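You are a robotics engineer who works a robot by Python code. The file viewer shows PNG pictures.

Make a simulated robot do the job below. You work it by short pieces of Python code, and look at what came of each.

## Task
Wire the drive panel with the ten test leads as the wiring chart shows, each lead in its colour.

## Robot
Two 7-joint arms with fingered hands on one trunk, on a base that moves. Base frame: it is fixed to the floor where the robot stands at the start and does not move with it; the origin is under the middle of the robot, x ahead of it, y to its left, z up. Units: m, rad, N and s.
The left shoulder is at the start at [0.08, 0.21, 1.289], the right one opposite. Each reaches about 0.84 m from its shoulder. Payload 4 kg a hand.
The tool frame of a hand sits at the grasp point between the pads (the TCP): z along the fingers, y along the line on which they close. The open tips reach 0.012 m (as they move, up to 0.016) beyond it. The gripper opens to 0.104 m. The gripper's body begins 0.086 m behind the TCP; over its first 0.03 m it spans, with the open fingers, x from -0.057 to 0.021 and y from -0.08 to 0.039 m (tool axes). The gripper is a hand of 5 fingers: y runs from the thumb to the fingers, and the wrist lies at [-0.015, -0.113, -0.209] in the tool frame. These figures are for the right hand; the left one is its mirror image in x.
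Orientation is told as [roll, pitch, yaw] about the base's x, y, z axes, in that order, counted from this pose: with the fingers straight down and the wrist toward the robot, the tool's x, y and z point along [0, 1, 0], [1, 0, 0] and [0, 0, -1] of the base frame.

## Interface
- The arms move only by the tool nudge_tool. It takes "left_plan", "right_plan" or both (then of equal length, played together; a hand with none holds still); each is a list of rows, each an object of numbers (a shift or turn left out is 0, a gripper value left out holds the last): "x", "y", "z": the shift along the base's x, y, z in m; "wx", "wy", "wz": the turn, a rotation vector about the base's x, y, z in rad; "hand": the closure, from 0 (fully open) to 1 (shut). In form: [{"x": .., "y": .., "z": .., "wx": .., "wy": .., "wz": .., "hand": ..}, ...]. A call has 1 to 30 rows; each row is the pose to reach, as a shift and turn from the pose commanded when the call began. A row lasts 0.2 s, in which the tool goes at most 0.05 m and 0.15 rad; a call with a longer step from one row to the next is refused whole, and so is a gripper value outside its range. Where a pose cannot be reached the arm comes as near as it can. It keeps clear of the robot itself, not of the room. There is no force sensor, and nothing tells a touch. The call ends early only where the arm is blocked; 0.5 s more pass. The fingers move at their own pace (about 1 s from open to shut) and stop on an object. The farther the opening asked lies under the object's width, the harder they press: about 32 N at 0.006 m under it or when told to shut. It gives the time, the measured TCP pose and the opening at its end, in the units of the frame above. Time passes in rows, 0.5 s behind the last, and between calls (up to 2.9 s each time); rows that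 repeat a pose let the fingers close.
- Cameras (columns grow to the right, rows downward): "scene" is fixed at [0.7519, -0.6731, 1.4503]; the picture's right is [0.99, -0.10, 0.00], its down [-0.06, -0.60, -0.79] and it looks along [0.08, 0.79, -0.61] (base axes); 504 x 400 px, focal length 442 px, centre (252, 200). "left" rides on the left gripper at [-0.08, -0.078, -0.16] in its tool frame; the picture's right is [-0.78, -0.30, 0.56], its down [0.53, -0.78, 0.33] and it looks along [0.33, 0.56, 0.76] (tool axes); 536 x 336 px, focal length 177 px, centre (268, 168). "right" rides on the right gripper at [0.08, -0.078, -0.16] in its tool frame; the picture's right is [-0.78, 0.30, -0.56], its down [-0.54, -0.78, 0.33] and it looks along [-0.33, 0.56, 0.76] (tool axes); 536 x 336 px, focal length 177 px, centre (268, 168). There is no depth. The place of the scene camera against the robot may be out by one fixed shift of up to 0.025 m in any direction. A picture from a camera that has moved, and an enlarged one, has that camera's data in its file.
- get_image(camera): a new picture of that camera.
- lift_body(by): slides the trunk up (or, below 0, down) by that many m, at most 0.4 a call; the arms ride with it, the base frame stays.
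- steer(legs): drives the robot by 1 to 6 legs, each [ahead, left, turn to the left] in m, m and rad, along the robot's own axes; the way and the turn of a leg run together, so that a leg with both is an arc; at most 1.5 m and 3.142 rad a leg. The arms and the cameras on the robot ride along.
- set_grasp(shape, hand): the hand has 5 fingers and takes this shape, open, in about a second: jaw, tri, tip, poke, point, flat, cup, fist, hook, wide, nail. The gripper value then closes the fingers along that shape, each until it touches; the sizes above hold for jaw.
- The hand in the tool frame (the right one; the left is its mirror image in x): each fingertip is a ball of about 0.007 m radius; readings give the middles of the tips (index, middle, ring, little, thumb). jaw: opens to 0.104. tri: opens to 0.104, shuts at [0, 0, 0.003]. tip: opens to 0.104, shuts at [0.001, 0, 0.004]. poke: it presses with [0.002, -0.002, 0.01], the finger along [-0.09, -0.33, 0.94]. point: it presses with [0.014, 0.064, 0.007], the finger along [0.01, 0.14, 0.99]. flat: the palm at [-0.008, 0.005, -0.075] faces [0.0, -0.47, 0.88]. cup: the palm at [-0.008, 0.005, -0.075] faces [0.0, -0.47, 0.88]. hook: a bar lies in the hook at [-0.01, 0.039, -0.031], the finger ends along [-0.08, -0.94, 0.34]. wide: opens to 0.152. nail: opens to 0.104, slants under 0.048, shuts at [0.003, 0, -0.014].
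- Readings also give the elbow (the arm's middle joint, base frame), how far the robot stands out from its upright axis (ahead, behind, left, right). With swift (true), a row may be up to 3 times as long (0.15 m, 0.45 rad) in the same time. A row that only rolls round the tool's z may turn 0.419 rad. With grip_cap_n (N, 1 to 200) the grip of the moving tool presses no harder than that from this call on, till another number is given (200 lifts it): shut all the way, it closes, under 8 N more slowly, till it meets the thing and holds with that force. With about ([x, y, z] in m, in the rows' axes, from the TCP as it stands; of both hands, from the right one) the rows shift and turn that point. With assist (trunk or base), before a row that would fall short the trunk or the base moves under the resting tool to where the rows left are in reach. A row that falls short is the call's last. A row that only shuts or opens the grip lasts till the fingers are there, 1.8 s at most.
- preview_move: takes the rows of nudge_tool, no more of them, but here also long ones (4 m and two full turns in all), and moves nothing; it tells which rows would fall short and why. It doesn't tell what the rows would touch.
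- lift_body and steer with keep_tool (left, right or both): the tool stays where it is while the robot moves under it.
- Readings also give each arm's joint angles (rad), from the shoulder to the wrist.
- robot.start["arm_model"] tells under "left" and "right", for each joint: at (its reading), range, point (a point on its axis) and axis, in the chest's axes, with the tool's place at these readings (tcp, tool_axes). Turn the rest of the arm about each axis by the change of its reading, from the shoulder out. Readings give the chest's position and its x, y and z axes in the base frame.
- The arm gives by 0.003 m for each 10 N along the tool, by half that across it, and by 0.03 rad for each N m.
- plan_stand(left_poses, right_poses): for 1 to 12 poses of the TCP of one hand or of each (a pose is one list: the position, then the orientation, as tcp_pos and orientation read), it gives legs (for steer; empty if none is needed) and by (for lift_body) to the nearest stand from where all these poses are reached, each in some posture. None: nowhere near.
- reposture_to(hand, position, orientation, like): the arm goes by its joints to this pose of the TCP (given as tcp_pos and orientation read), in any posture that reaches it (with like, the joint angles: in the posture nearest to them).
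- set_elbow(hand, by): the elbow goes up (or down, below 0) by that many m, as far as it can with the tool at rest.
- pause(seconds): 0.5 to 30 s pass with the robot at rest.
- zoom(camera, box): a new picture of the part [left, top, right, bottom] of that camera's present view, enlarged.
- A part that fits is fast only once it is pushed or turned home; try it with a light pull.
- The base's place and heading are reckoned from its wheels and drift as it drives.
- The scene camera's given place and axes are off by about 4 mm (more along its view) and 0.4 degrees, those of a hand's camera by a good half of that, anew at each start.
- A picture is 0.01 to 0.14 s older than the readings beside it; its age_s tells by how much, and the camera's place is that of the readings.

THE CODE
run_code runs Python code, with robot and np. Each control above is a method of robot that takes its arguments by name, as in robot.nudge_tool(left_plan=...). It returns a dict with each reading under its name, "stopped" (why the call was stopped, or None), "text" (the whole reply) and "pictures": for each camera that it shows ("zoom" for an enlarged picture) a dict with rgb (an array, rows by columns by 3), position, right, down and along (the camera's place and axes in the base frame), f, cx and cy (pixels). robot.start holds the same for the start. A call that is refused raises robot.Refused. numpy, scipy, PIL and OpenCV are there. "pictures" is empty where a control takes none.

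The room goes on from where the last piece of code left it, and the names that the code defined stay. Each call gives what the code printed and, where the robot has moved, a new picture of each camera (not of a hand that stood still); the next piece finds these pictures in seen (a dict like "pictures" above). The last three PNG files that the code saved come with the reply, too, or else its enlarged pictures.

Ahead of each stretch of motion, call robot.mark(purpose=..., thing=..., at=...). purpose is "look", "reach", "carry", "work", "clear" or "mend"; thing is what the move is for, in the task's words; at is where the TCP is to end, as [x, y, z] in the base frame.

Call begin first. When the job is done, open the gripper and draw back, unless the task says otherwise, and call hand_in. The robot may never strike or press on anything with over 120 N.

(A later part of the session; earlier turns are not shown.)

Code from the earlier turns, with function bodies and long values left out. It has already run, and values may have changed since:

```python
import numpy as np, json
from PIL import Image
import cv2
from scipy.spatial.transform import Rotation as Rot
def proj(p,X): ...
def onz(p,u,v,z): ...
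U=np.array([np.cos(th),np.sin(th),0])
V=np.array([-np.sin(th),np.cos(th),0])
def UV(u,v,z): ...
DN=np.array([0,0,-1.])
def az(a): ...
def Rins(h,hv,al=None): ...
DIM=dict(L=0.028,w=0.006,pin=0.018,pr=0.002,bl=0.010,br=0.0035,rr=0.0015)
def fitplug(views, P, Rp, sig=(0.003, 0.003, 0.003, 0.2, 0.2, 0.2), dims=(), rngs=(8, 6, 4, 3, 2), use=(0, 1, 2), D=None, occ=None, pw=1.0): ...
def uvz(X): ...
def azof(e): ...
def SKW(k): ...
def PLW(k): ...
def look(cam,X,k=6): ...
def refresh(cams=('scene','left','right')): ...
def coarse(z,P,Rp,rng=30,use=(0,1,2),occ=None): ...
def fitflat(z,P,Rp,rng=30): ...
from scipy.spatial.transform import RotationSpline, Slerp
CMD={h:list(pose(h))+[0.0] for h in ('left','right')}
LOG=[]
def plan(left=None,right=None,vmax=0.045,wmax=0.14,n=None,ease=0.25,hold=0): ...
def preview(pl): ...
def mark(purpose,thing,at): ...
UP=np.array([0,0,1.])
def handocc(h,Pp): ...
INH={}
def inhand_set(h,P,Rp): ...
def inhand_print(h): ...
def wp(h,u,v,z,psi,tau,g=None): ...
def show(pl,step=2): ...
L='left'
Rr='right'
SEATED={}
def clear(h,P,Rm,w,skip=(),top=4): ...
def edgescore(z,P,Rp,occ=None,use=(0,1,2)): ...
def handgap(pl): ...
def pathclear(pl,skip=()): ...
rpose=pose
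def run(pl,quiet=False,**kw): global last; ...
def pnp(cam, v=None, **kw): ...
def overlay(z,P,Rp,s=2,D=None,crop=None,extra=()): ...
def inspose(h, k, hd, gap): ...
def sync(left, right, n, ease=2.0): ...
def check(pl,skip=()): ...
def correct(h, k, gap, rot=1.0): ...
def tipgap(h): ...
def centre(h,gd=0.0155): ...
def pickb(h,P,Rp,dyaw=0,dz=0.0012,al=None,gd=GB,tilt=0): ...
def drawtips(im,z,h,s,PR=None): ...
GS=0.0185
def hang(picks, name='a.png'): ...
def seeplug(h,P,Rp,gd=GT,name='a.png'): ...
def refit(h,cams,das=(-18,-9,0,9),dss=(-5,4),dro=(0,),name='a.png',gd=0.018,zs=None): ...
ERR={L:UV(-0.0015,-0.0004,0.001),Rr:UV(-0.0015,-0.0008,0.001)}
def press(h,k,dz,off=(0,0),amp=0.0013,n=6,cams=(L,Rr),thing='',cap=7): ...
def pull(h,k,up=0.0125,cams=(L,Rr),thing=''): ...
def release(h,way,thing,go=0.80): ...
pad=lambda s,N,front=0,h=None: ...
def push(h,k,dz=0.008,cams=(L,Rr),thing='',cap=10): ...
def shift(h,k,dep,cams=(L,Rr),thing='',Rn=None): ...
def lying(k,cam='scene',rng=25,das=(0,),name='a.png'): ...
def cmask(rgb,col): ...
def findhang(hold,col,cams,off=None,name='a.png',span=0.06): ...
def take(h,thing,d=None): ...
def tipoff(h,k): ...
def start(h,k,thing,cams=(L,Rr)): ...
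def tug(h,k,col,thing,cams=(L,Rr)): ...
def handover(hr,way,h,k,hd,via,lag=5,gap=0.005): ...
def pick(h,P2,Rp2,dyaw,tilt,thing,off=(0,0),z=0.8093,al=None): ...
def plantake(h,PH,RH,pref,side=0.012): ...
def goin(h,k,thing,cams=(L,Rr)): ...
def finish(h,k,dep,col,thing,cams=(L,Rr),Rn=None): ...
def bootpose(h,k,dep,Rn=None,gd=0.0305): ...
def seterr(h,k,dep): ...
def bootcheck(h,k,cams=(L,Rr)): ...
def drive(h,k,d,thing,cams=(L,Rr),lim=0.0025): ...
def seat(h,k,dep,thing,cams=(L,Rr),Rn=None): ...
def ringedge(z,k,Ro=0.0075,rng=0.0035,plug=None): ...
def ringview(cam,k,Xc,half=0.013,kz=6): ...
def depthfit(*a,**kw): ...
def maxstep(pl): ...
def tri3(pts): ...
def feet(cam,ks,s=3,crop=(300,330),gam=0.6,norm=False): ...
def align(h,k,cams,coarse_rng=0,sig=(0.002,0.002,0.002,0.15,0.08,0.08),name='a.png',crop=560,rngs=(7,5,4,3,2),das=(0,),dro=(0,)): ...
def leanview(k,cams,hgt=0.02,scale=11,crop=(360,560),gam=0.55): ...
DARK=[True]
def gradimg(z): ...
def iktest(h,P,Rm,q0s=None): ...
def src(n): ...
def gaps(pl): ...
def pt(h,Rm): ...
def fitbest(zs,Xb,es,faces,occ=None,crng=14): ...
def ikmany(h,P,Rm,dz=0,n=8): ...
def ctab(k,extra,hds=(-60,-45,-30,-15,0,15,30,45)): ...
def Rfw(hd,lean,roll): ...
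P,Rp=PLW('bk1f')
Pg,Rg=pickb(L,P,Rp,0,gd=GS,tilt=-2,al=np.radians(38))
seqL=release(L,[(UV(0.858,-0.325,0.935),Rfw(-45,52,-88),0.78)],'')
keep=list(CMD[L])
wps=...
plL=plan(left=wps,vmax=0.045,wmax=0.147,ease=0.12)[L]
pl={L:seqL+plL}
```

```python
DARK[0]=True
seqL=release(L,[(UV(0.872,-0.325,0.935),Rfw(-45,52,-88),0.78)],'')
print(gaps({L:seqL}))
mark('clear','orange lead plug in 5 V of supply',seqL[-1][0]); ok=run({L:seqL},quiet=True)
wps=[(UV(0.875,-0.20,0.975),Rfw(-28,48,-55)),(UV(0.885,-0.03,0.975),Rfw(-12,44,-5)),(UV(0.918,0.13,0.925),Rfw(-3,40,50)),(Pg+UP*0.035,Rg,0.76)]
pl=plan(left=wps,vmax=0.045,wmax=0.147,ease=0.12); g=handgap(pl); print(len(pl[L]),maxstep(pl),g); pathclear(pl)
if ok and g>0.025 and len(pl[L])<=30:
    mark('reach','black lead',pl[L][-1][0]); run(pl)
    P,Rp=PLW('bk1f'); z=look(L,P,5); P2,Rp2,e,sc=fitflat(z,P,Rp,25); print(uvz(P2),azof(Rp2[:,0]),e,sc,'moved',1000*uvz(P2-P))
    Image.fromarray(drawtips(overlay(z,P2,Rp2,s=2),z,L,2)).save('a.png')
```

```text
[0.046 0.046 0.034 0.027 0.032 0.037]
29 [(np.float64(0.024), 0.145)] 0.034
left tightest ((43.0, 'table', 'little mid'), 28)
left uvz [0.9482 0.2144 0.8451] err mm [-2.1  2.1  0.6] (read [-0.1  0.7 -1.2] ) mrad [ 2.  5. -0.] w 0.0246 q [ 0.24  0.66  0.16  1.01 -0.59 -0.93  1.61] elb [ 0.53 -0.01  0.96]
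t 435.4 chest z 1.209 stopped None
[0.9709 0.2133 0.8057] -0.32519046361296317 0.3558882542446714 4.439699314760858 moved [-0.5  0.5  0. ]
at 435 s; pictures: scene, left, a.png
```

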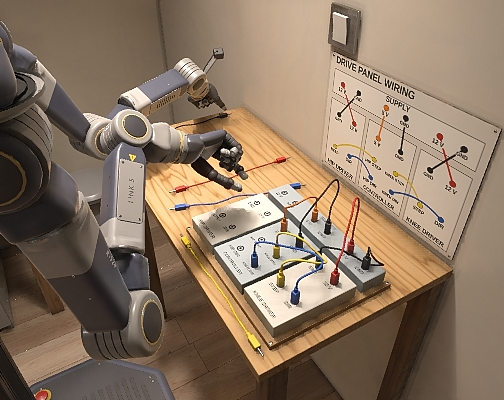

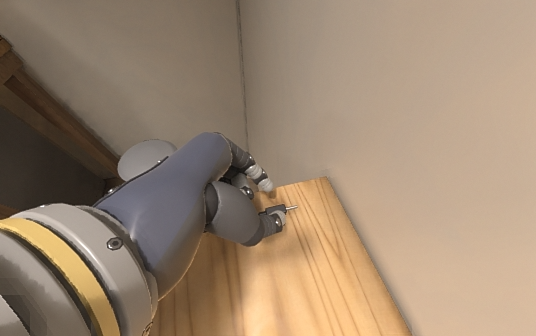

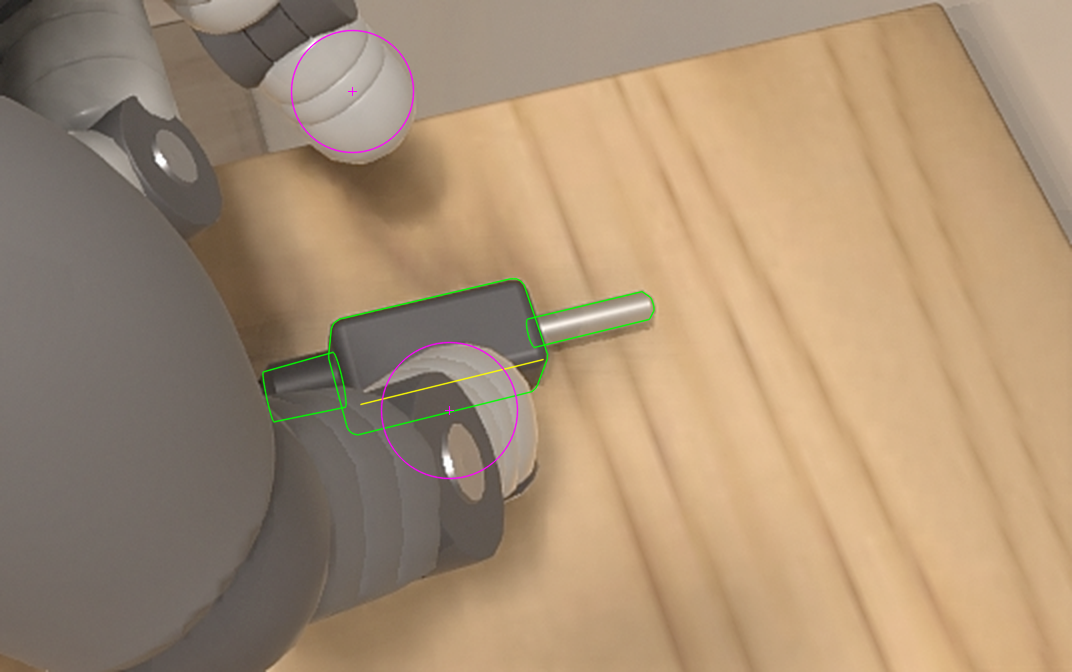

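```python
pick(L,P2,Rp2,0,-2,'black lead',al=np.radians(38),z=0.8088)
```

```text
left uvz [0.9514 0.2153 0.813 ] err mm [0.2 3.3 4.2] (read [1.1 1.7 2.6] ) mrad [2. 0. 2.] w 0.008 q [ 0.26  0.64  0.16  0.92 -0.6  -0.82  1.64] elb [ 0.53 -0.01  0.95]
t 438.5 chest z 1.209 stopped None
(21.6, [-0.0011, 0.011, 0.004], [0.0, -0.0105, 0.003], 0.008)
  scores [0.74, 0.69, 0.39]
left in hand: alpha 44.3 skew -1.6 roll 7.4 tip [-24.9  -3.6  26.2] pinch in plug [-17.1   3.   -0.4]
at 438 s; pictures: scene, left, a.png
```

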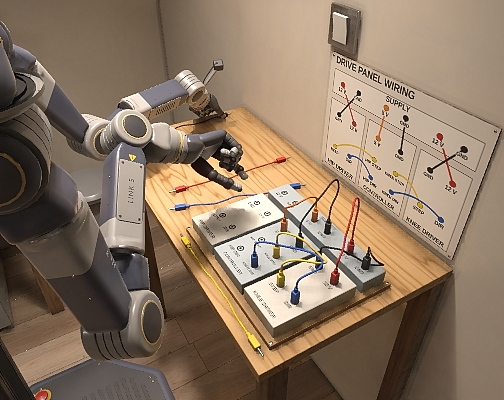

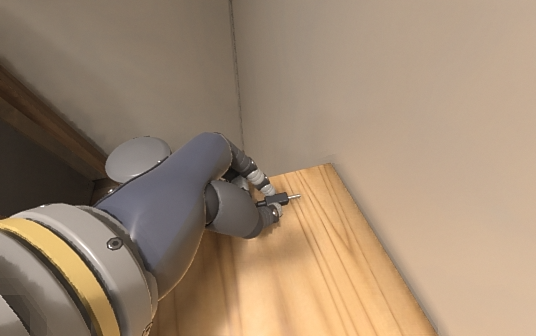

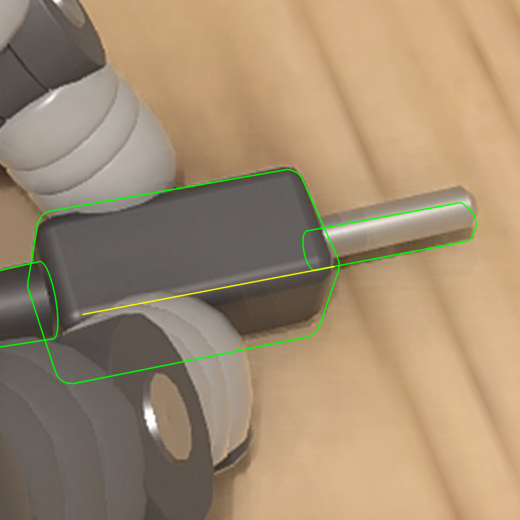

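```python
z=look(L,P2,6); occ=handocc(L,P2); out=[]
for dv in (-0.001,0.001,0.003):
    Pa=P2+V*dv; d,sc=coarse(z,Pa,Rp2,14,occ=occ); uv=proj(z,Pa)+d; Pa=onz(z,uv[0],uv[1],Pa[2])
    Pa,Ra,_,e=fitplug([z],Pa,Rp2,sig=(0.002,0.002,0.0008,0.1,0.05,0.1),rngs=(7,5,3,2),occ=occ); out.append((edgescore(z,Pa,Ra,occ),Pa,Ra))
out.sort(key=lambda a:-a[0]); _,Pa,Ra=out[0]; print([round(a[0],2) for a in out],uvz(Pa),uvz(Ra[:,0])); inhand_set(L,Pa,Ra); inhand_print(L)
Image.fromarray(overlay(z,Pa,Ra,s=2,crop=600)).save('a.png')
Pn,Rn=lying('bk1n',name='b.png')
```

```text
[0.67, 0.67, 0.67] [0.9722 0.2135 0.8059] [ 0.9968 -0.0802 -0.0073]
left in hand: alpha 38.6 skew -4.4 roll -1.2 tip [-24.7  -2.8  28.5] pinch in plug [-18.3   0.5   4.5]
bk1n [0.6801 0.2268 0.8057] az 177.6 moved mm [17.6 15.5] score 0.40
at 438 s; pictures: a.png, b.png
```

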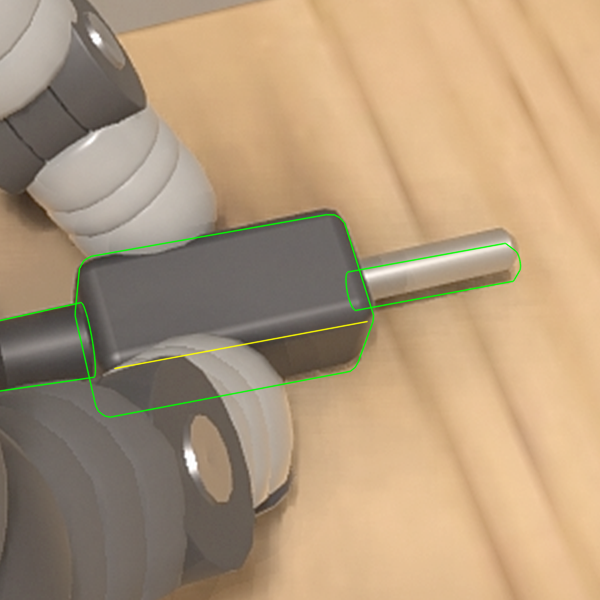

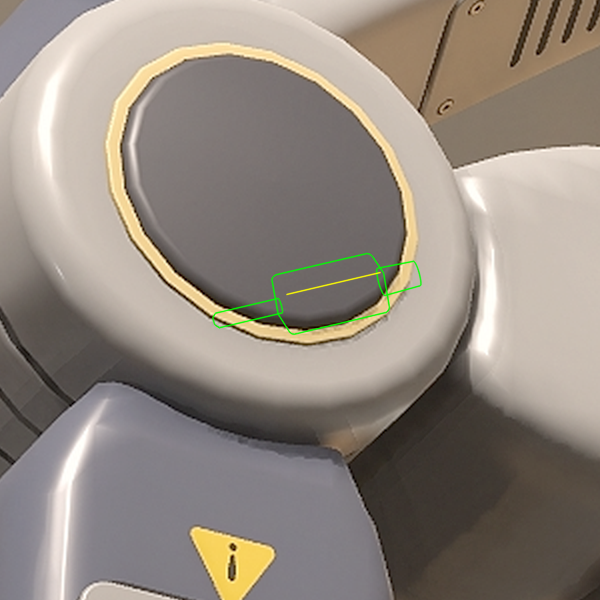

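```python
out=[]; r_=Pa-z['position']; r_/=np.linalg.norm(r_)
for dd in (0,-0.003,-0.006):
  for da in (-6,0,6):
    for ro in (-8,0,8):
      for yw in (0,4):
        R1=Rot.from_rotvec(V*np.radians(da)).as_matrix()@Rot.from_euler('z',np.radians(yw)).as_matrix()@Ra@Rot.from_euler('x',np.radians(ro)).as_matrix(); P1=Pa+r_*dd
        d,sc=coarse(z,P1,R1,8,occ=occ); P1=P1+(z['right']*d[0]+z['down']*d[1])*((P1-z['position'])@z['along'])/z['f']
        P1,R1,_,e=fitplug([z],P1,R1,sig=(0.003,0.003,0.003,0.2,0.15,0.15),rngs=(6,4,3,2),occ=occ,pw=2.0); out.append((edgescore(z,P1,R1,occ),P1,R1))
out.sort(key=lambda a:-a[0])
for s_,P1,R1 in out[:6]:
    inhand_set(L,P1,R1); print(round(s_,2),uvz(P1),end=' '); inhand_print(L)
_,P1,R1=out[0]; inhand_set(L,P1,R1)
Image.fromarray(drawtips(overlay(z,P1,R1,s=2),z,L,2)).save('a.png')
```

```text
0.72 [0.9694 0.2109 0.8146] left in hand: alpha 40.4 skew -1.5 roll -11.0 tip [-27.5  -4.9  20.5] pinch in plug [-15.4   3.4  -5.2]
0.7 [0.9701 0.2107 0.812 ] left in hand: alpha 44.2 skew 0.4 roll -3.6 tip [-25.7  -4.4  23.8] pinch in plug [-15.8   4.7  -3.3]
0.69 [0.97   0.2105 0.8124] left in hand: alpha 43.1 skew 0.0 roll -2.6 tip [-26.1  -4.7  23.2] pinch in plug [-15.8   4.8  -3.3]
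0.69 [0.9705 0.2112 0.8109] left in hand: alpha 43.5 skew -0.0 roll -3.0 tip [-25.5  -4.   24.7] pinch in plug [-16.4   4.2  -2. ]
0.69 [0.9689 0.2095 0.8181] left in hand: alpha 32.6 skew -4.8 roll -12.5 tip [-30.5  -7.3  15.7] pinch in plug [-16.    3.5  -6.8]
0.68 [0.9704 0.2109 0.8115] left in hand: alpha 41.6 skew -0.7 roll -3.2 tip [-26.1  -4.5  23.8] pinch in plug [-16.4   4.2  -2. ]
at 438 s; pictures: a.png
```

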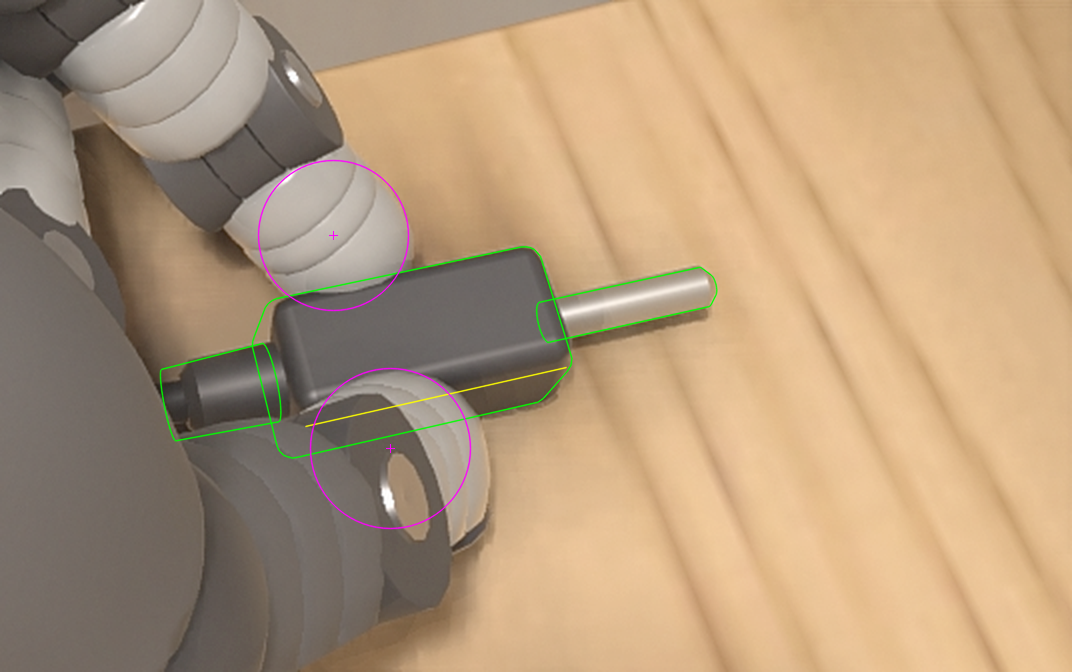

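```python
for i in (76,96,117,143,len(LOG)-1):
    c,r=LOG[i]; h=L if i in (117,len(LOG)-1) else Rr
    print(i,h,'cmd z',round(c[h][0][2],4),'read z',round(rpose(h,r)[0][2],4))
zsn=look('scene',Pa-Ra[:,0]*0.015,6); c=proj(zsn,Pa-Ra[:,0]*0.015)
im=drawtips(overlay(zsn,Pa,Ra,s=4),zsn,L,4); im0=cv2.resize(zsn['rgb'],None,fx=4,fy=4,interpolation=cv2.INTER_CUBIC)
x,y=int(c[0]*4),int(c[1]*4); f=lambda a:(255*(a[max(y-250,0):y+250,max(x-350,0):x+350]/255.)**0.6).astype(np.uint8)
Image.fromarray(np.hstack([f(im0),f(im)])).save('a.png')
```

```text
76 right cmd z 0.8095 read z 0.8125
96 right cmd z 0.8093 read z 0.8123
117 left cmd z 0.8093 read z 0.8118
143 right cmd z 0.8093 read z 0.8117
166 left cmd z 0.8088 read z 0.8114
at 438 s; pictures: a.png
```

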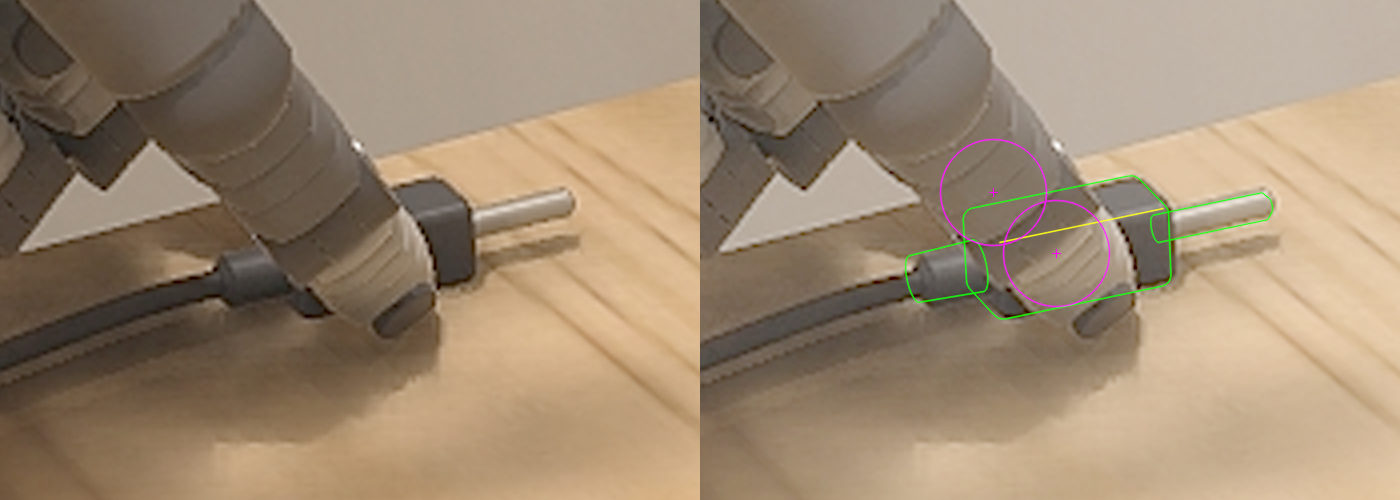

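```python
inhand_set(L,Pa,Ra); P0,R0,_=CMD[L]
wps=[(P0+UP*0.028-U*0.006-V*0.003,R0),(UV(0.885,0.17,0.885),Rfw(0,42,30)),(UV(0.80,0.115,0.915),Rfw(0,46,-35)),(UV(0.738,0.098,0.955),Rfw(0,48,-72)),(UV(0.722,0.115,1.05),Rfw(0,48,-72)),(UV(0.745,0.05,1.115),Rfw(-3,48,-72)),(UV(0.80,-0.21,1.115),Rfw(-10,48,-72))]
plL=plan(left=wps,vmax=0.04,wmax=0.21,n=30,ease=0.1)[L]
plR=plan(right=[wp(Rr,0.70,-0.25,0.95,80,53,0.70)],vmax=0.03,wmax=0.1)[Rr]
pl={L:plL,Rr:pad(plR,30,30-len(plR)-4,Rr)}; print(gaps(pl),maxstep(pl)); show({L:plL},2); pathclear(pl); preview(pl)
Xn=UV(0.697,0.21,0.806); print(np.round([np.linalg.norm(a[0]-Xn) for a in plL],3))
```

```text
[0.299 0.296 0.284 0.279 0.28  0.283 0.269 0.262 0.261 0.267 0.274 0.279
 0.29  0.304 0.292 0.282 0.284 0.296 0.308 0.299 0.278 0.249 0.215 0.185
 0.161 0.143 0.132 0.125 0.123 0.123] [(np.float64(0.038), 0.199), (np.float64(0.011), 0.094)]
left min margin 0.15 max err 0.0 max dq 0.51
   [0.95  0.212 0.813] [ 0.24  0.65  0.19  0.91 -0.61 -0.81  1.62  0.    0.88]
   [0.934 0.202 0.853] [ 0.21  0.54  0.22  1.16 -0.53 -0.8   1.36  0.    1.12]
   [0.912 0.189 0.872] [ 0.3   0.37  0.15  1.35 -0.29 -0.58  0.9   0.    1.21]
   [0.89  0.174 0.882] [ 0.58  0.25 -0.09  1.45  0.31 -0.42  0.11  0.    1.11]
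   [0.864 0.155 0.894] [ 0.84  0.19 -0.25  1.52  1.01 -0.54 -0.84  0.    1.03]
   [0.835 0.134 0.902] [ 0.88  0.16 -0.17  1.56  1.25 -0.86 -1.36  0.    0.99]
   [0.803 0.116 0.914] [ 0.89  0.19 -0.08  1.6   1.28 -1.22 -1.66  0.    0.79]
   [0.763 0.103 0.931] [ 0.93  0.24 -0.05  1.69  1.25 -1.55 -1.88  0.    0.46]
   [0.732 0.102 0.976] [ 1.02  0.35 -0.09  1.8   1.27 -1.8  -1.92  0.    0.21]
   [0.722 0.115 1.05 ] [ 1.12  0.55 -0.17  1.84  1.4  -1.85 -1.68  0.    0.15]
   [0.738 0.073 1.107] [ 1.13  0.72 -0.32  1.91  1.49 -1.75 -1.44  0.    0.26]
   [0.758 0.002 1.115] [ 1.08  0.74 -0.5   2.01  1.43 -1.59 -1.29  0.    0.42]
   [ 0.775 -0.072  1.115] [ 0.98  0.78 -0.68  2.07  1.31 -1.43 -1.14  0.    0.5 ]
   [ 0.79  -0.146  1.115] [ 0.83  0.86 -0.83  2.07  1.16 -1.28 -0.96  0.    0.5 ]
   [ 0.799 -0.206  1.115] [ 0.68  0.95 -0.92  2.03  1.03 -1.18 -0.8   0.    0.54]
   [ 0.8   -0.21   1.115] [ 0.68  0.96 -0.94  2.02  1.03 -1.17 -0.79  0.    0.54]
left tightest ((11.7, 'table', 'little mid'), 0)
right tightest ((91.6, 'blocks', 'thumb tip'), 0)
30 rows; every row is in reach
left fingertips at the last pose, as now bent (base frame): [[0.823, 0.125, 1.115], [0.781, 0.132, 1.157], [0.782, 0.141, 1.173], [0.783, 0.146, 1.185], [0.813, 0.145, 1.111]]
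right fingertips at the last pose, as now bent (base frame): [[0.739, 0.076, 0.948], [0.709, 0.045, 0.986], [0.714, 0.043, 1.004], [0.716, 0.042, 1.017], [0.748, 0.037, 0.949]]
[0.254 0.251 0.242 0.234 0.226 0.219 0.211 0.204 0.197 0.19  0.185 0.18
 0.178 0.176 0.178 0.185 0.204 0.231 0.263 0.3   0.333 0.357 0.378 0.401
 0.426 0.452 0.481 0.509 0.528 0.531]
at 438 s; pictures: scene
```

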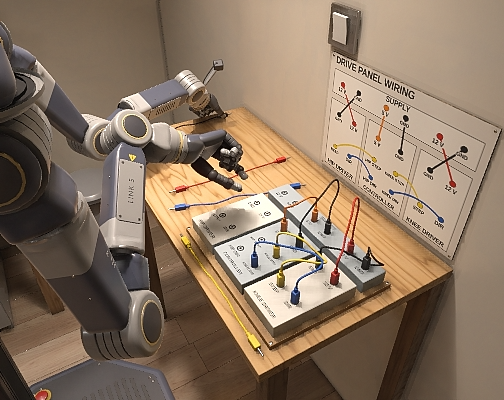

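```python
wps=[(P0+UP*0.028-U*0.006-V*0.003,R0),(UV(0.885,0.17,0.885),Rfw(2,42,30)),(UV(0.805,0.118,0.915),Rfw(6,46,-35)),(UV(0.745,0.10,0.955),Rfw(10,48,-72)),(UV(0.732,0.118,1.05),Rfw(10,48,-72)),(UV(0.75,0.05,1.115),Rfw(4,48,-72)),(UV(0.80,-0.21,1.115),Rfw(-10,48,-72))]
plL=plan(left=wps,vmax=0.04,wmax=0.21,n=30,ease=0.1)[L]
pl={L:plL,Rr:pad(plR,30,30-len(plR)-4,Rr)}; show(pl,0); print(maxstep(pl),handgap(pl))
mark('carry','black lead',plL[-1][0]); run(pl,grip_cap_n=8,swift=True); print(tipgap(L))
```

```text
left min margin 0.23 max err 0.0 max dq 0.5
right min margin 0.37 max err 0.0 max dq 0.12
[(np.float64(0.037), 0.194), (np.float64(0.011), 0.094)] 0.123
left uvz [ 0.7992 -0.2097  1.1153] err mm [-0.8  0.3  0.3] (read [-0.7  0.  -0.4] ) mrad [-5. -4. -1.] w 0.0063 q [ 0.52  0.82 -0.72  2.04  0.94 -1.32 -0.89] elb [0.55 0.07 0.99]
right uvz [ 0.6973 -0.2481  0.9515] err mm [-2.7  1.9  1.5] (read [-1.1  0.4  1.1] ) mrad [2. 3. 1.] w 0.0298 q [ 0.47 -0.17 -1.11  2.21 -0.13 -1.06 -1.19] elb [ 0.31 -0.46  0.91]
t 445.5 chest z 1.2079 stopped None
(21.9, [-0.0009, 0.0113, 0.0047], [0.0, -0.0105, 0.003], 0.0063)
at 447 s; pictures: scene, right, left
```

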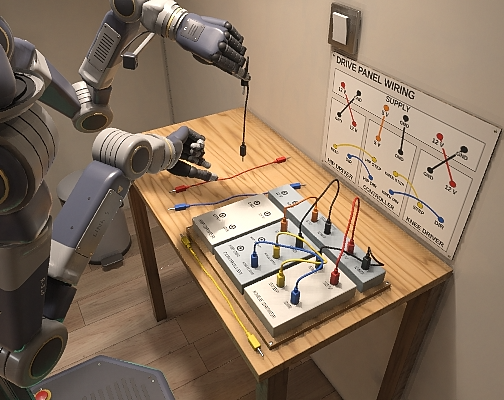

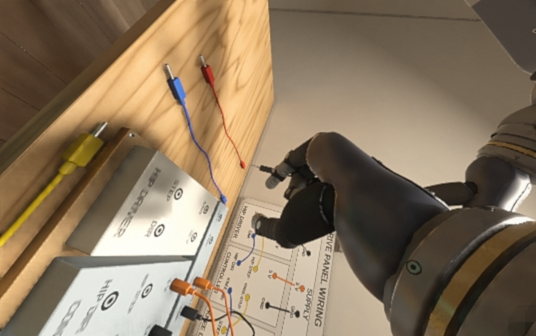

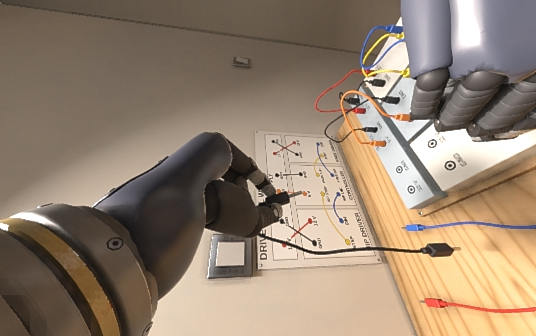

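```python
refresh(); pnp(L); pnp(Rr)
refit(L,[L,'scene'],das=(-18,-9,0,9),dss=(-5,4),name='b.png')
PH,RH=hang({'scene':(243,151),L:(437,249)})
```

```text
left 4 mean off mm [-0.15  1.  ] score 0.97
  pnp left 4 [-0.4 -0.8  0.6 -0.3  0.  -0.3] px 0.03
right 8 mean off mm [-1.71  0.74] score 0.96
  pnp right 8 [ 0.9 -0.9  0.3 -0.7 -0.9  0.1] px 0.02
  scores [0.79, 0.58, 0.56, 0.55, 0.55, 0.53, 0.44, 0.27]
left in hand: alpha 25.5 skew -1.2 roll -3.6 tip [-29.7  -0.9  23.5] pinch in plug [-18.6   0.9   5.1]
  rolls [(-23, np.float64(0.78)), (-22, np.float64(0.78)), (-21, np.float64(0.77)), (-20, np.float64(0.77)), (38, np.float64(0.54))]
hanging plug [ 0.8354 -0.1627  0.8978] dir [-0.0042 -0.0138 -0.9999] face az 23 miss mm [2.1 2.1]
at 449 s; pictures: b.png, a.png
```

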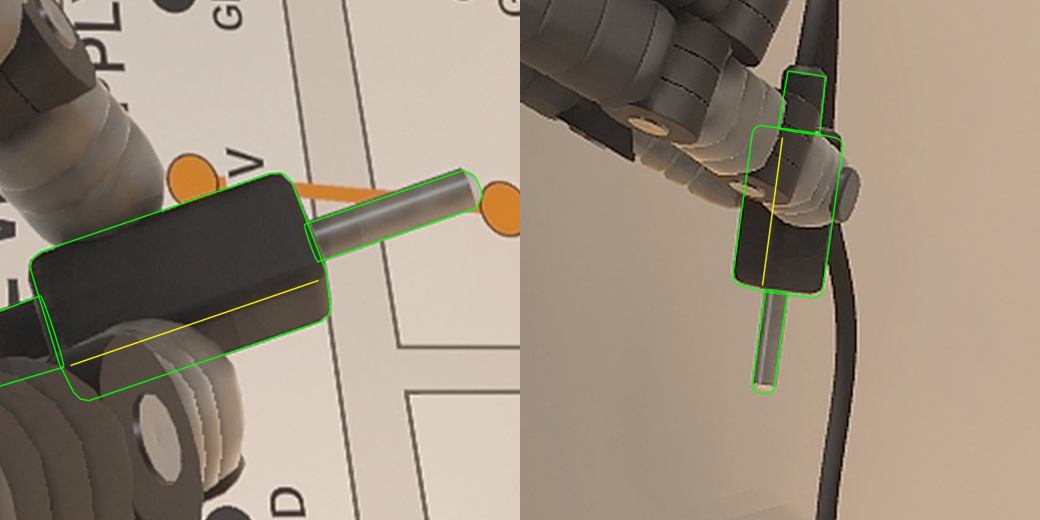

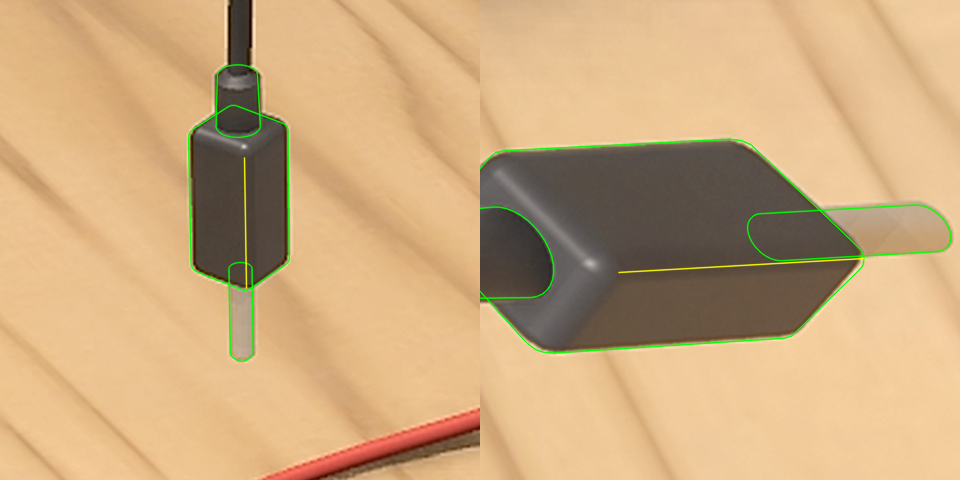

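```python
pl,Pt=plantake(Rr,PH,RH,20,side=0.0)
if handgap(pl)>0.03:
    mark('reach','black lead: hanging plug',Pt); run(pl); pnp(Rr); PH,RH=seeplug(Rr,PH,RH)
```

```text
take at [ 0.834  -0.1638  0.9159] heading 23
right min margin 0.37 max err 0.0 max dq 0.25
hand gap 0.064
right tightest ((78.3, 'blocks', 'thumb tip'), 4)
tcp dist [0.196 0.188 0.194 0.207]
right max step 0.038 0.136
['every row is in reach']
right uvz [ 0.8309 -0.1648  0.9162] err mm [-3.1 -1.   0.3] (read [-2.2 -0.3  0.2] ) mrad [-0.  1.  5.] w 0.0299 q [ 0.27  0.64 -0.97  1.5   0.99 -0.9  -1.64] elb [ 0.53 -0.53  0.96]
t 450.6 chest z 1.2083 stopped None
right 2 mean off mm [-1.9 -1.8] score 0.94
  pnp right 2 [ 0.6  0.8  1.2 -0.2 -0.5  0.4] px 0.0
right in hand: alpha 37.7 skew -0.7 roll 5.4 tip [25.  -2.9 27.1] pinch in plug [-18.7   2.8  -3.9]
  rms 0.46 at [ 0.8383 -0.1647  0.8973] centre [4.2 0.4 2.4]
at 451 s; pictures: scene, right, a.png
```

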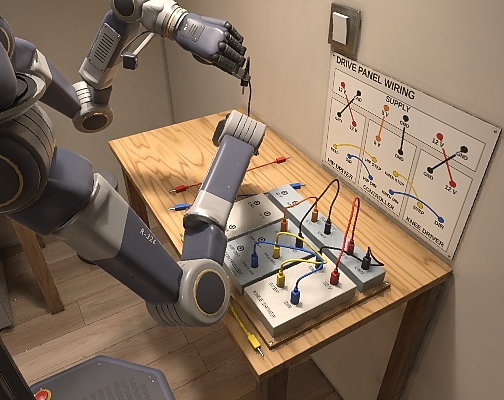

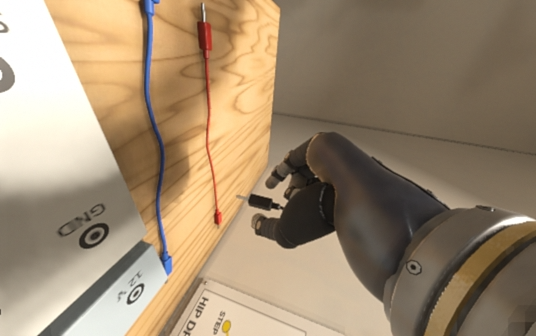

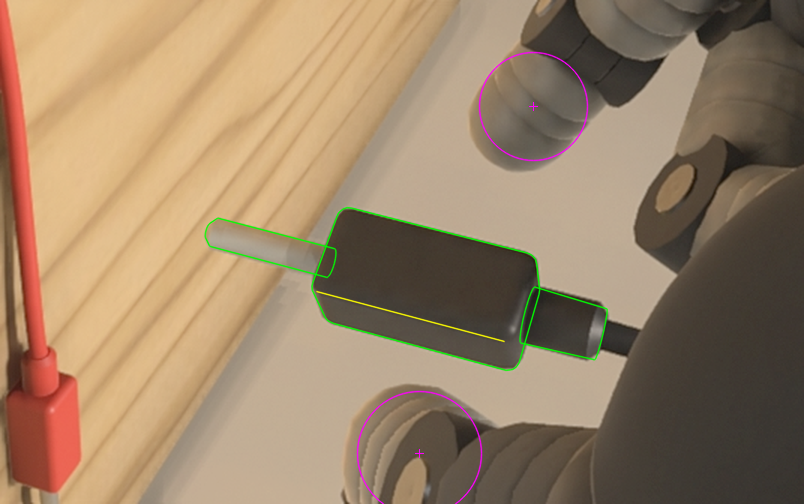

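```python
refresh(); pnp(L); Xb=PH-RH[:,0]*0.0125; zr=look(Rr,Xb,6); zl=look(L,Xb,6)
Image.fromarray(np.hstack([overlay(z,PH,RH,s=1.6,crop=530) for z in (zr,zl)])).save('a.png'); print(tipgap(L))
```

```text
left 6 mean off mm [0.03 1.1 ] score 0.92
  pnp left 6 [-0.5 -1.   1.1  0.9  0.2 -0.3] px 0.04
(21.9, [-0.0009, 0.0113, 0.0047], [0.0, -0.0105, 0.003], 0.0063)
at 451 s; pictures: a.png
```

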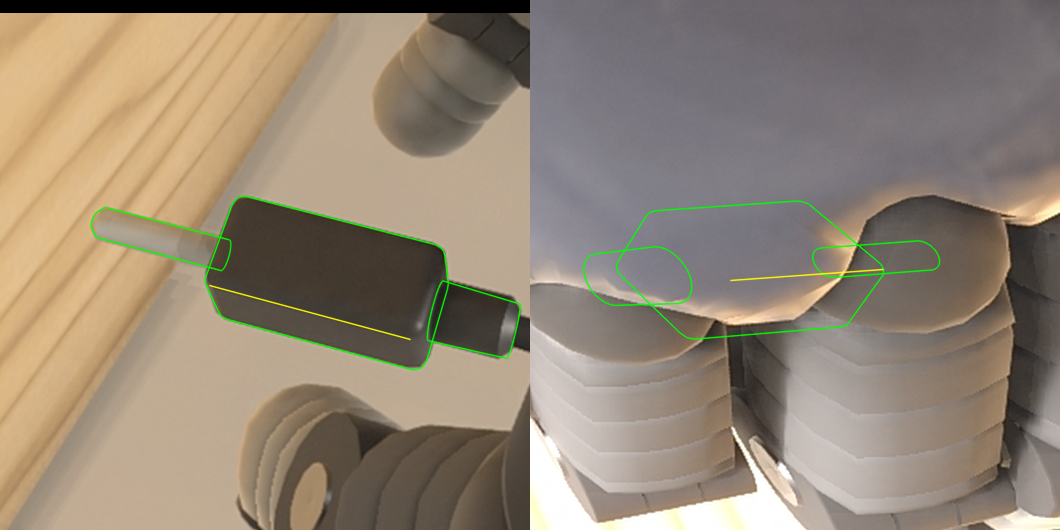

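```python
d=centre(Rr,0.0195)-az(23)*0.0008; take(Rr,'black lead: hanging plug',d)
```

```text
right uvz [ 0.8342 -0.1645  0.9187] err mm [-3.2 -0.8  0.8] (read [-0.9 -1.2  0.5] ) mrad [ 1. -1.  5.] w 0.007 q [ 0.27  0.65 -0.97  1.48  1.   -0.9  -1.64] elb [ 0.54 -0.53  0.96]
t 452.6 chest z 1.2083 stopped None
(22.5, [0.0017, 0.0108, 0.0038], [-0.0005, -0.0116, 0.0031], 0.007)
right in hand: alpha 37.5 skew -5.7 roll 6.2 tip [29.1 -4.8 24.1] pinch in plug [-19.1   0.8   1. ]
  rms 0.54 pin dir [ 0.0274 -0.1094 -0.9936] tip [ 0.837 -0.169  0.881]
at 453 s; pictures: scene, right, a.png
```

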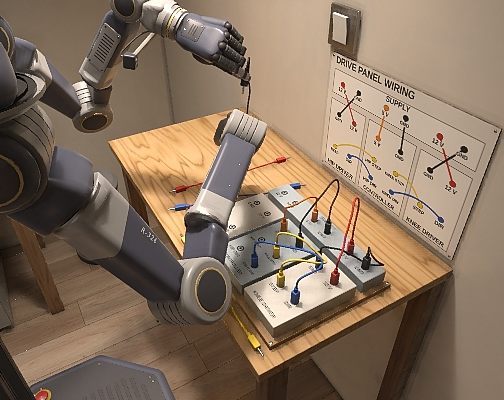

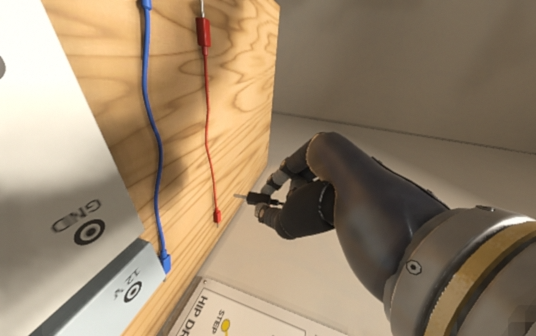

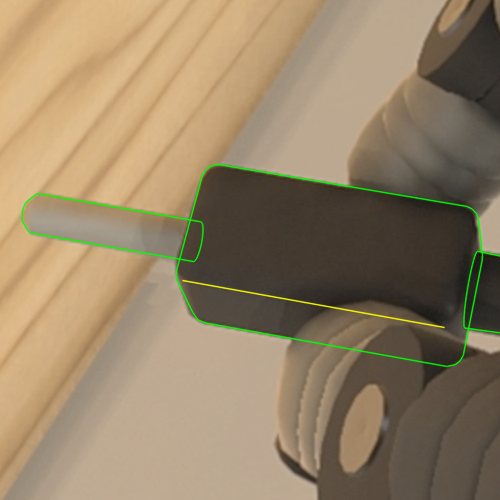

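```python
ERR[Rr]=UV(-0.0025,-0.0005,0.001)
Pi,Ri=inspose(Rr,'SGa',-37,0.005); Pi=Pi-ERR[Rr]; print(uvz(Pi),pt(Rr,Ri),clear(Rr,Pi-UP*0.016,Ri,0.012))
Rm=Slerp([0,1],Rot.from_matrix([CMD[Rr][1],Ri]))([0.3,0.7,0.95]).as_matrix()
right=[(UV(0.868,-0.205,0.938),Rm[0]),(UV(0.872,-0.27,0.935),Rm[1]),(Pi+UV(-0.001,0.006,0.018),Rm[2]),(Pi,Ri)]
left=[(UV(0.805,-0.17,1.105),Rfw(-12,52,-80)),(UV(0.865,-0.15,1.04),Rfw(-25,58,-88)),(UV(0.92,-0.19,0.96),Rfw(-38,61,-90)),(UV(0.93,-0.205,0.93),Rfw(-40,62,-90))]
pl=sync(left,right,15); print(gaps(pl)); check(pl)
```

```text
[ 0.8746 -0.309   0.8841] (53, 53) [(13.8, 'blocks', 'thumb tip'), (17.5, 'blocks', 'index tip'), (22.6, 'blocks', 'thumb prox'), (25.2, 'blocks', 'index mid')]
[0.063 0.06  0.057 0.055 0.055 0.053 0.049 0.048 0.05  0.053 0.051 0.05
 0.045 0.038 0.036]
left min margin 0.35 max err 0.0 max dq 0.18
right min margin 0.87 max err 0.0 max dq 0.12
hand gap 0.036
left tightest ((84.0, 'blocks', 'index tip'), 14)
right tightest ((29.7, 'blocks', 'thumb tip'), 14)
tcp dist [0.204 0.187 0.181 0.169 0.16  0.149 0.134 0.126]
left max step 0.032 0.073
right max step 0.017 0.089
['every row is in reach']
at 453 s; pictures: scene
```

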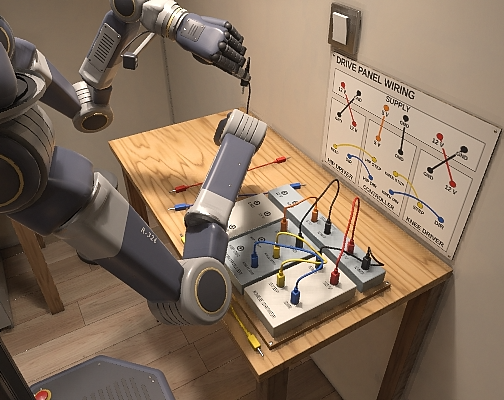

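```python
TH='black lead plug into GND of supply'
mark('carry',TH,Pi); run(pl); pnp(L); pnp(Rr); align(Rr,'SGa',[Rr,L],coarse_rng=25,das=(-7,0,7)); print(tipgap(Rr),tipgap(L))
```

```text
left uvz [ 0.928  -0.2037  0.9302] err mm [-2.   1.3  0.2] (read [ 0.1  0.2 -1. ] ) mrad [-2.  4.  1.] w 0.0086 q [ 0.38  0.87 -0.66  0.91  1.64 -1.32 -2.64] elb [0.57 0.05 1.  ]
right uvz [ 0.8725 -0.308   0.8862] err mm [-2.1  1.   2.1] (read [-1.3  0.7  1.5] ) mrad [-1.  2. -0.] w 0.0075 q [ 0.11  0.3  -0.72  1.61 -0.4  -0.85 -0.41] elb [ 0.44 -0.49  0.92]
t 456.1 chest z 1.2088 stopped None
left 6 mean off mm [-1.65  4.15] score 0.85
  pnp left 4 [ 0.7 -1.1  0.9 -0.4  0.2  1.1] px 0.02
right 4 mean off mm [-0.25  0.87] score 0.89
  pnp right 4 [ 0.5 -0.8 -0.1 -0.2 -0.2  0. ] px 0.02
  rings [('right', 0.84, 0.0), ('left', 0.81, 0.11)]
right in hand: alpha 36.4 skew -5.3 roll 3.9 tip [29.1 -3.8 25.7] pinch in plug [-19.7  -0.7  -1.4]
  score [0.54 0.79] tip-socket mm [2.1 0.6 5.1] tilt deg [-0.7  0.9]
(22.1, [0.0014, 0.0098, 0.0037], [0.0007, -0.0123, 0.0029], 0.0075) (21.7, [-0.0013, 0.0111, 0.0038], [0.0, -0.0105, 0.003], 0.0086)
at 456 s; pictures: scene, right, left, a.png
```

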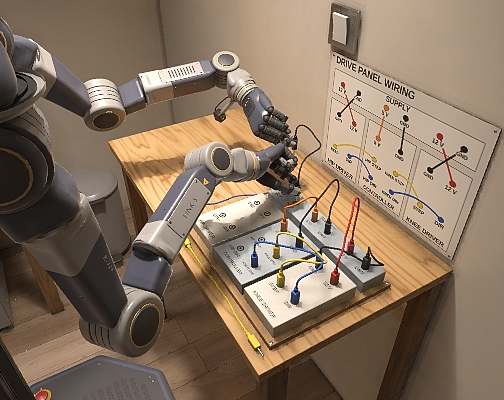

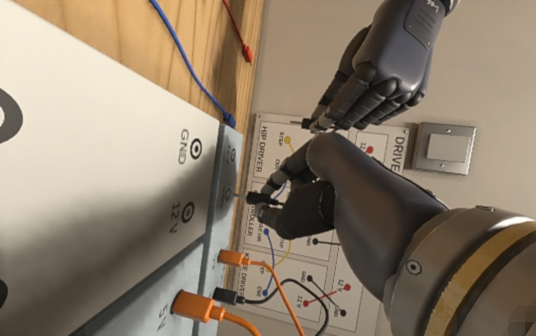

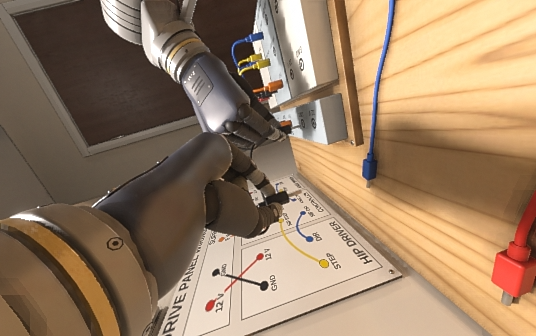

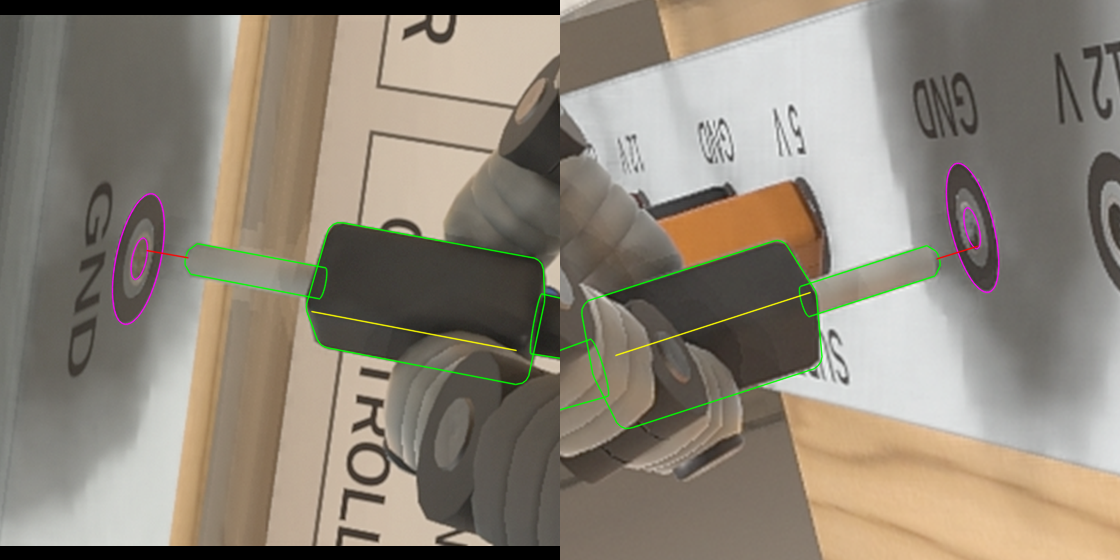

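```python
dep=goin(Rr,'SGa',TH); print(dep)
```

```text
left 5 mean off mm [-1.72  4.16] score 0.84
  pnp left 3 [ 0.6 -1.   1.  -0.9  0.1  0.8] px 0.01
right 4 mean off mm [-3.25  0.08] score 0.85
  pnp right 2 [ 1.7 -0.5  0.6  0.4  0.2  0.1] px 0.01
right uvz [ 0.8704 -0.3093  0.8819] err mm [-1.6 -0.3  1.5] (read [-1.3 -0.6  1.1] ) mrad [-5.  1.  1.] w 0.0075 q [ 0.11  0.28 -0.72  1.61 -0.44 -0.83 -0.4 ] elb [ 0.44 -0.49  0.92]
t 457.0 chest z 1.2088 stopped None
  rings [('right', 0.78, 0.12), ('left', 0.79, 0.11)]
right in hand: alpha 37.6 skew -4.9 roll 4.1 tip [28.7 -3.8 25.8] pinch in plug [-19.4  -0.4  -1. ]
  score [0.58 0.77] tip-socket mm [ 0.6 -0.7  1.3] tilt deg [ 1.2 -0.6]
left 5 mean off mm [-1.46  4.26] score 0.84
  pnp left 4 [ 0.6 -1.   1.  -0.2 -0.1  1.1] px 0.02
right 3 mean off mm [-1.57 -0.73] score 0.86
  pnp right 2 [ 0.1  0.2  0.6 -0.2  0.1 -0. ] px 0.0
right uvz [ 0.8701 -0.3079  0.8796] err mm [-1.3  0.4  4. ] (read [-0.5 -0.3  4.3] ) mrad [-4. -2.  1.] w 0.0058 q [ 0.1   0.28 -0.72  1.6  -0.46 -0.82 -0.38] elb [ 0.44 -0.48  0.92]
t 457.9 chest z 1.2092 stopped None
  rings [('right', 0.69, 0.2), ('left', 0.68, 0.14)]
right in hand: alpha 37.7 skew -1.4 roll 3.3 tip [27.6 -1.8 26. ] pinch in plug [-18.8  -0.2  -1.3]
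  score [0.61 0.76] tip-socket mm [ 2.2  1.9 -0.1] tilt deg [3.5 2.2]
NOT ENTERED
None
at 458 s; pictures: scene, right, a.png
```

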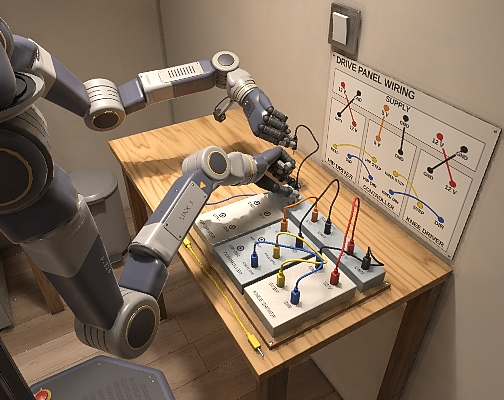

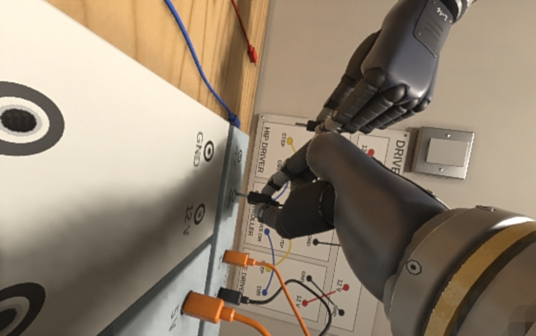

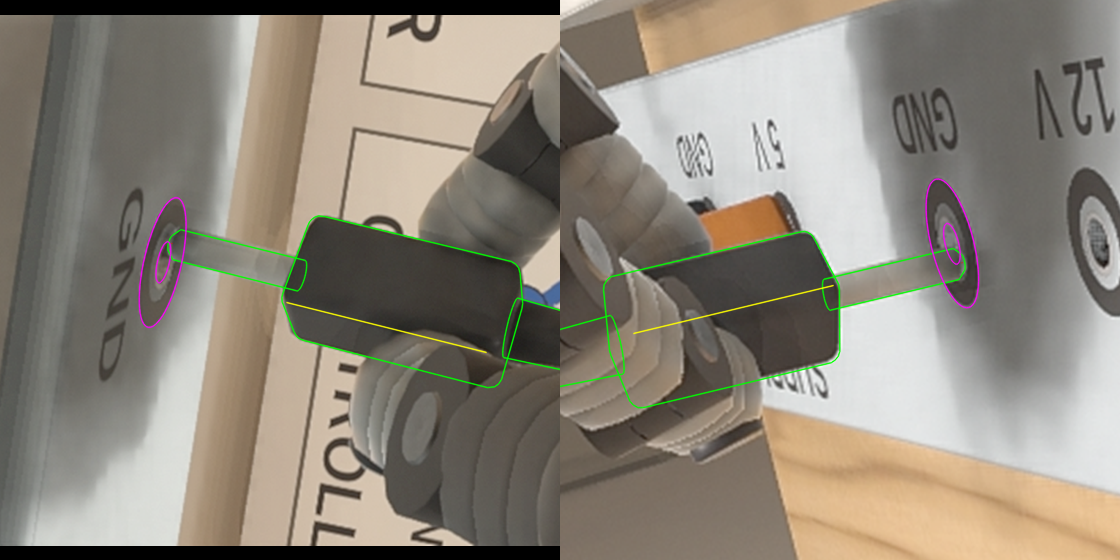

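```python
Pn,Rn=correct(Rr,'SGa',0.0038,rot=0.7); P0,R0,g=CMD[Rr]; P0=P0.copy(); mark('work',TH,Pn)
run({Rr:[(P0+UP*(Pn-P0)[2]+(Pn-P0)*[0.3,0.3,0],R0,g),(Pn,Rn,g)]}); pnp(L); pnp(Rr); align(Rr,'SGa',[Rr,L],coarse_rng=10); print(tipgap(Rr))
```

```text
right uvz [ 0.8683 -0.3082  0.8805] err mm [-2.5  1.   0.9] (read [-1.5 -0.6  1. ] ) mrad [ 1.  2. -1.] w 0.0058 q [ 0.1   0.31 -0.72  1.61 -0.4  -0.89 -0.43] elb [ 0.45 -0.49  0.92]
t 458.8 chest z 1.2087 stopped None
left 4 mean off mm [-1.6   4.12] score 0.87
  pnp left 4 [ 0.7 -1.2  1.  -0.2  0.3  0.6] px 0.02
right 4 mean off mm [-2.05  0.3 ] score 0.85
  pnp right 3 [ 1.2 -0.5  0.4  0.3 -0.1  1. ] px 0.01
  rings [('right', 0.76, 0.1), ('left', 0.71, 0.07)]
right in hand: alpha 38.6 skew 2.8 roll 0.6 tip [28.2  0.9 27.4] pinch in plug [-19.3  -0.5  -2. ]
  score [0.65 0.74] tip-socket mm [ 1.8  1.5 -0.2] tilt deg [4.2 3.8]
(22.6, [0.0007, 0.0098, 0.0041], [0.0027, -0.0127, 0.0031], 0.0058)
at 459 s; pictures: scene, a.png
```

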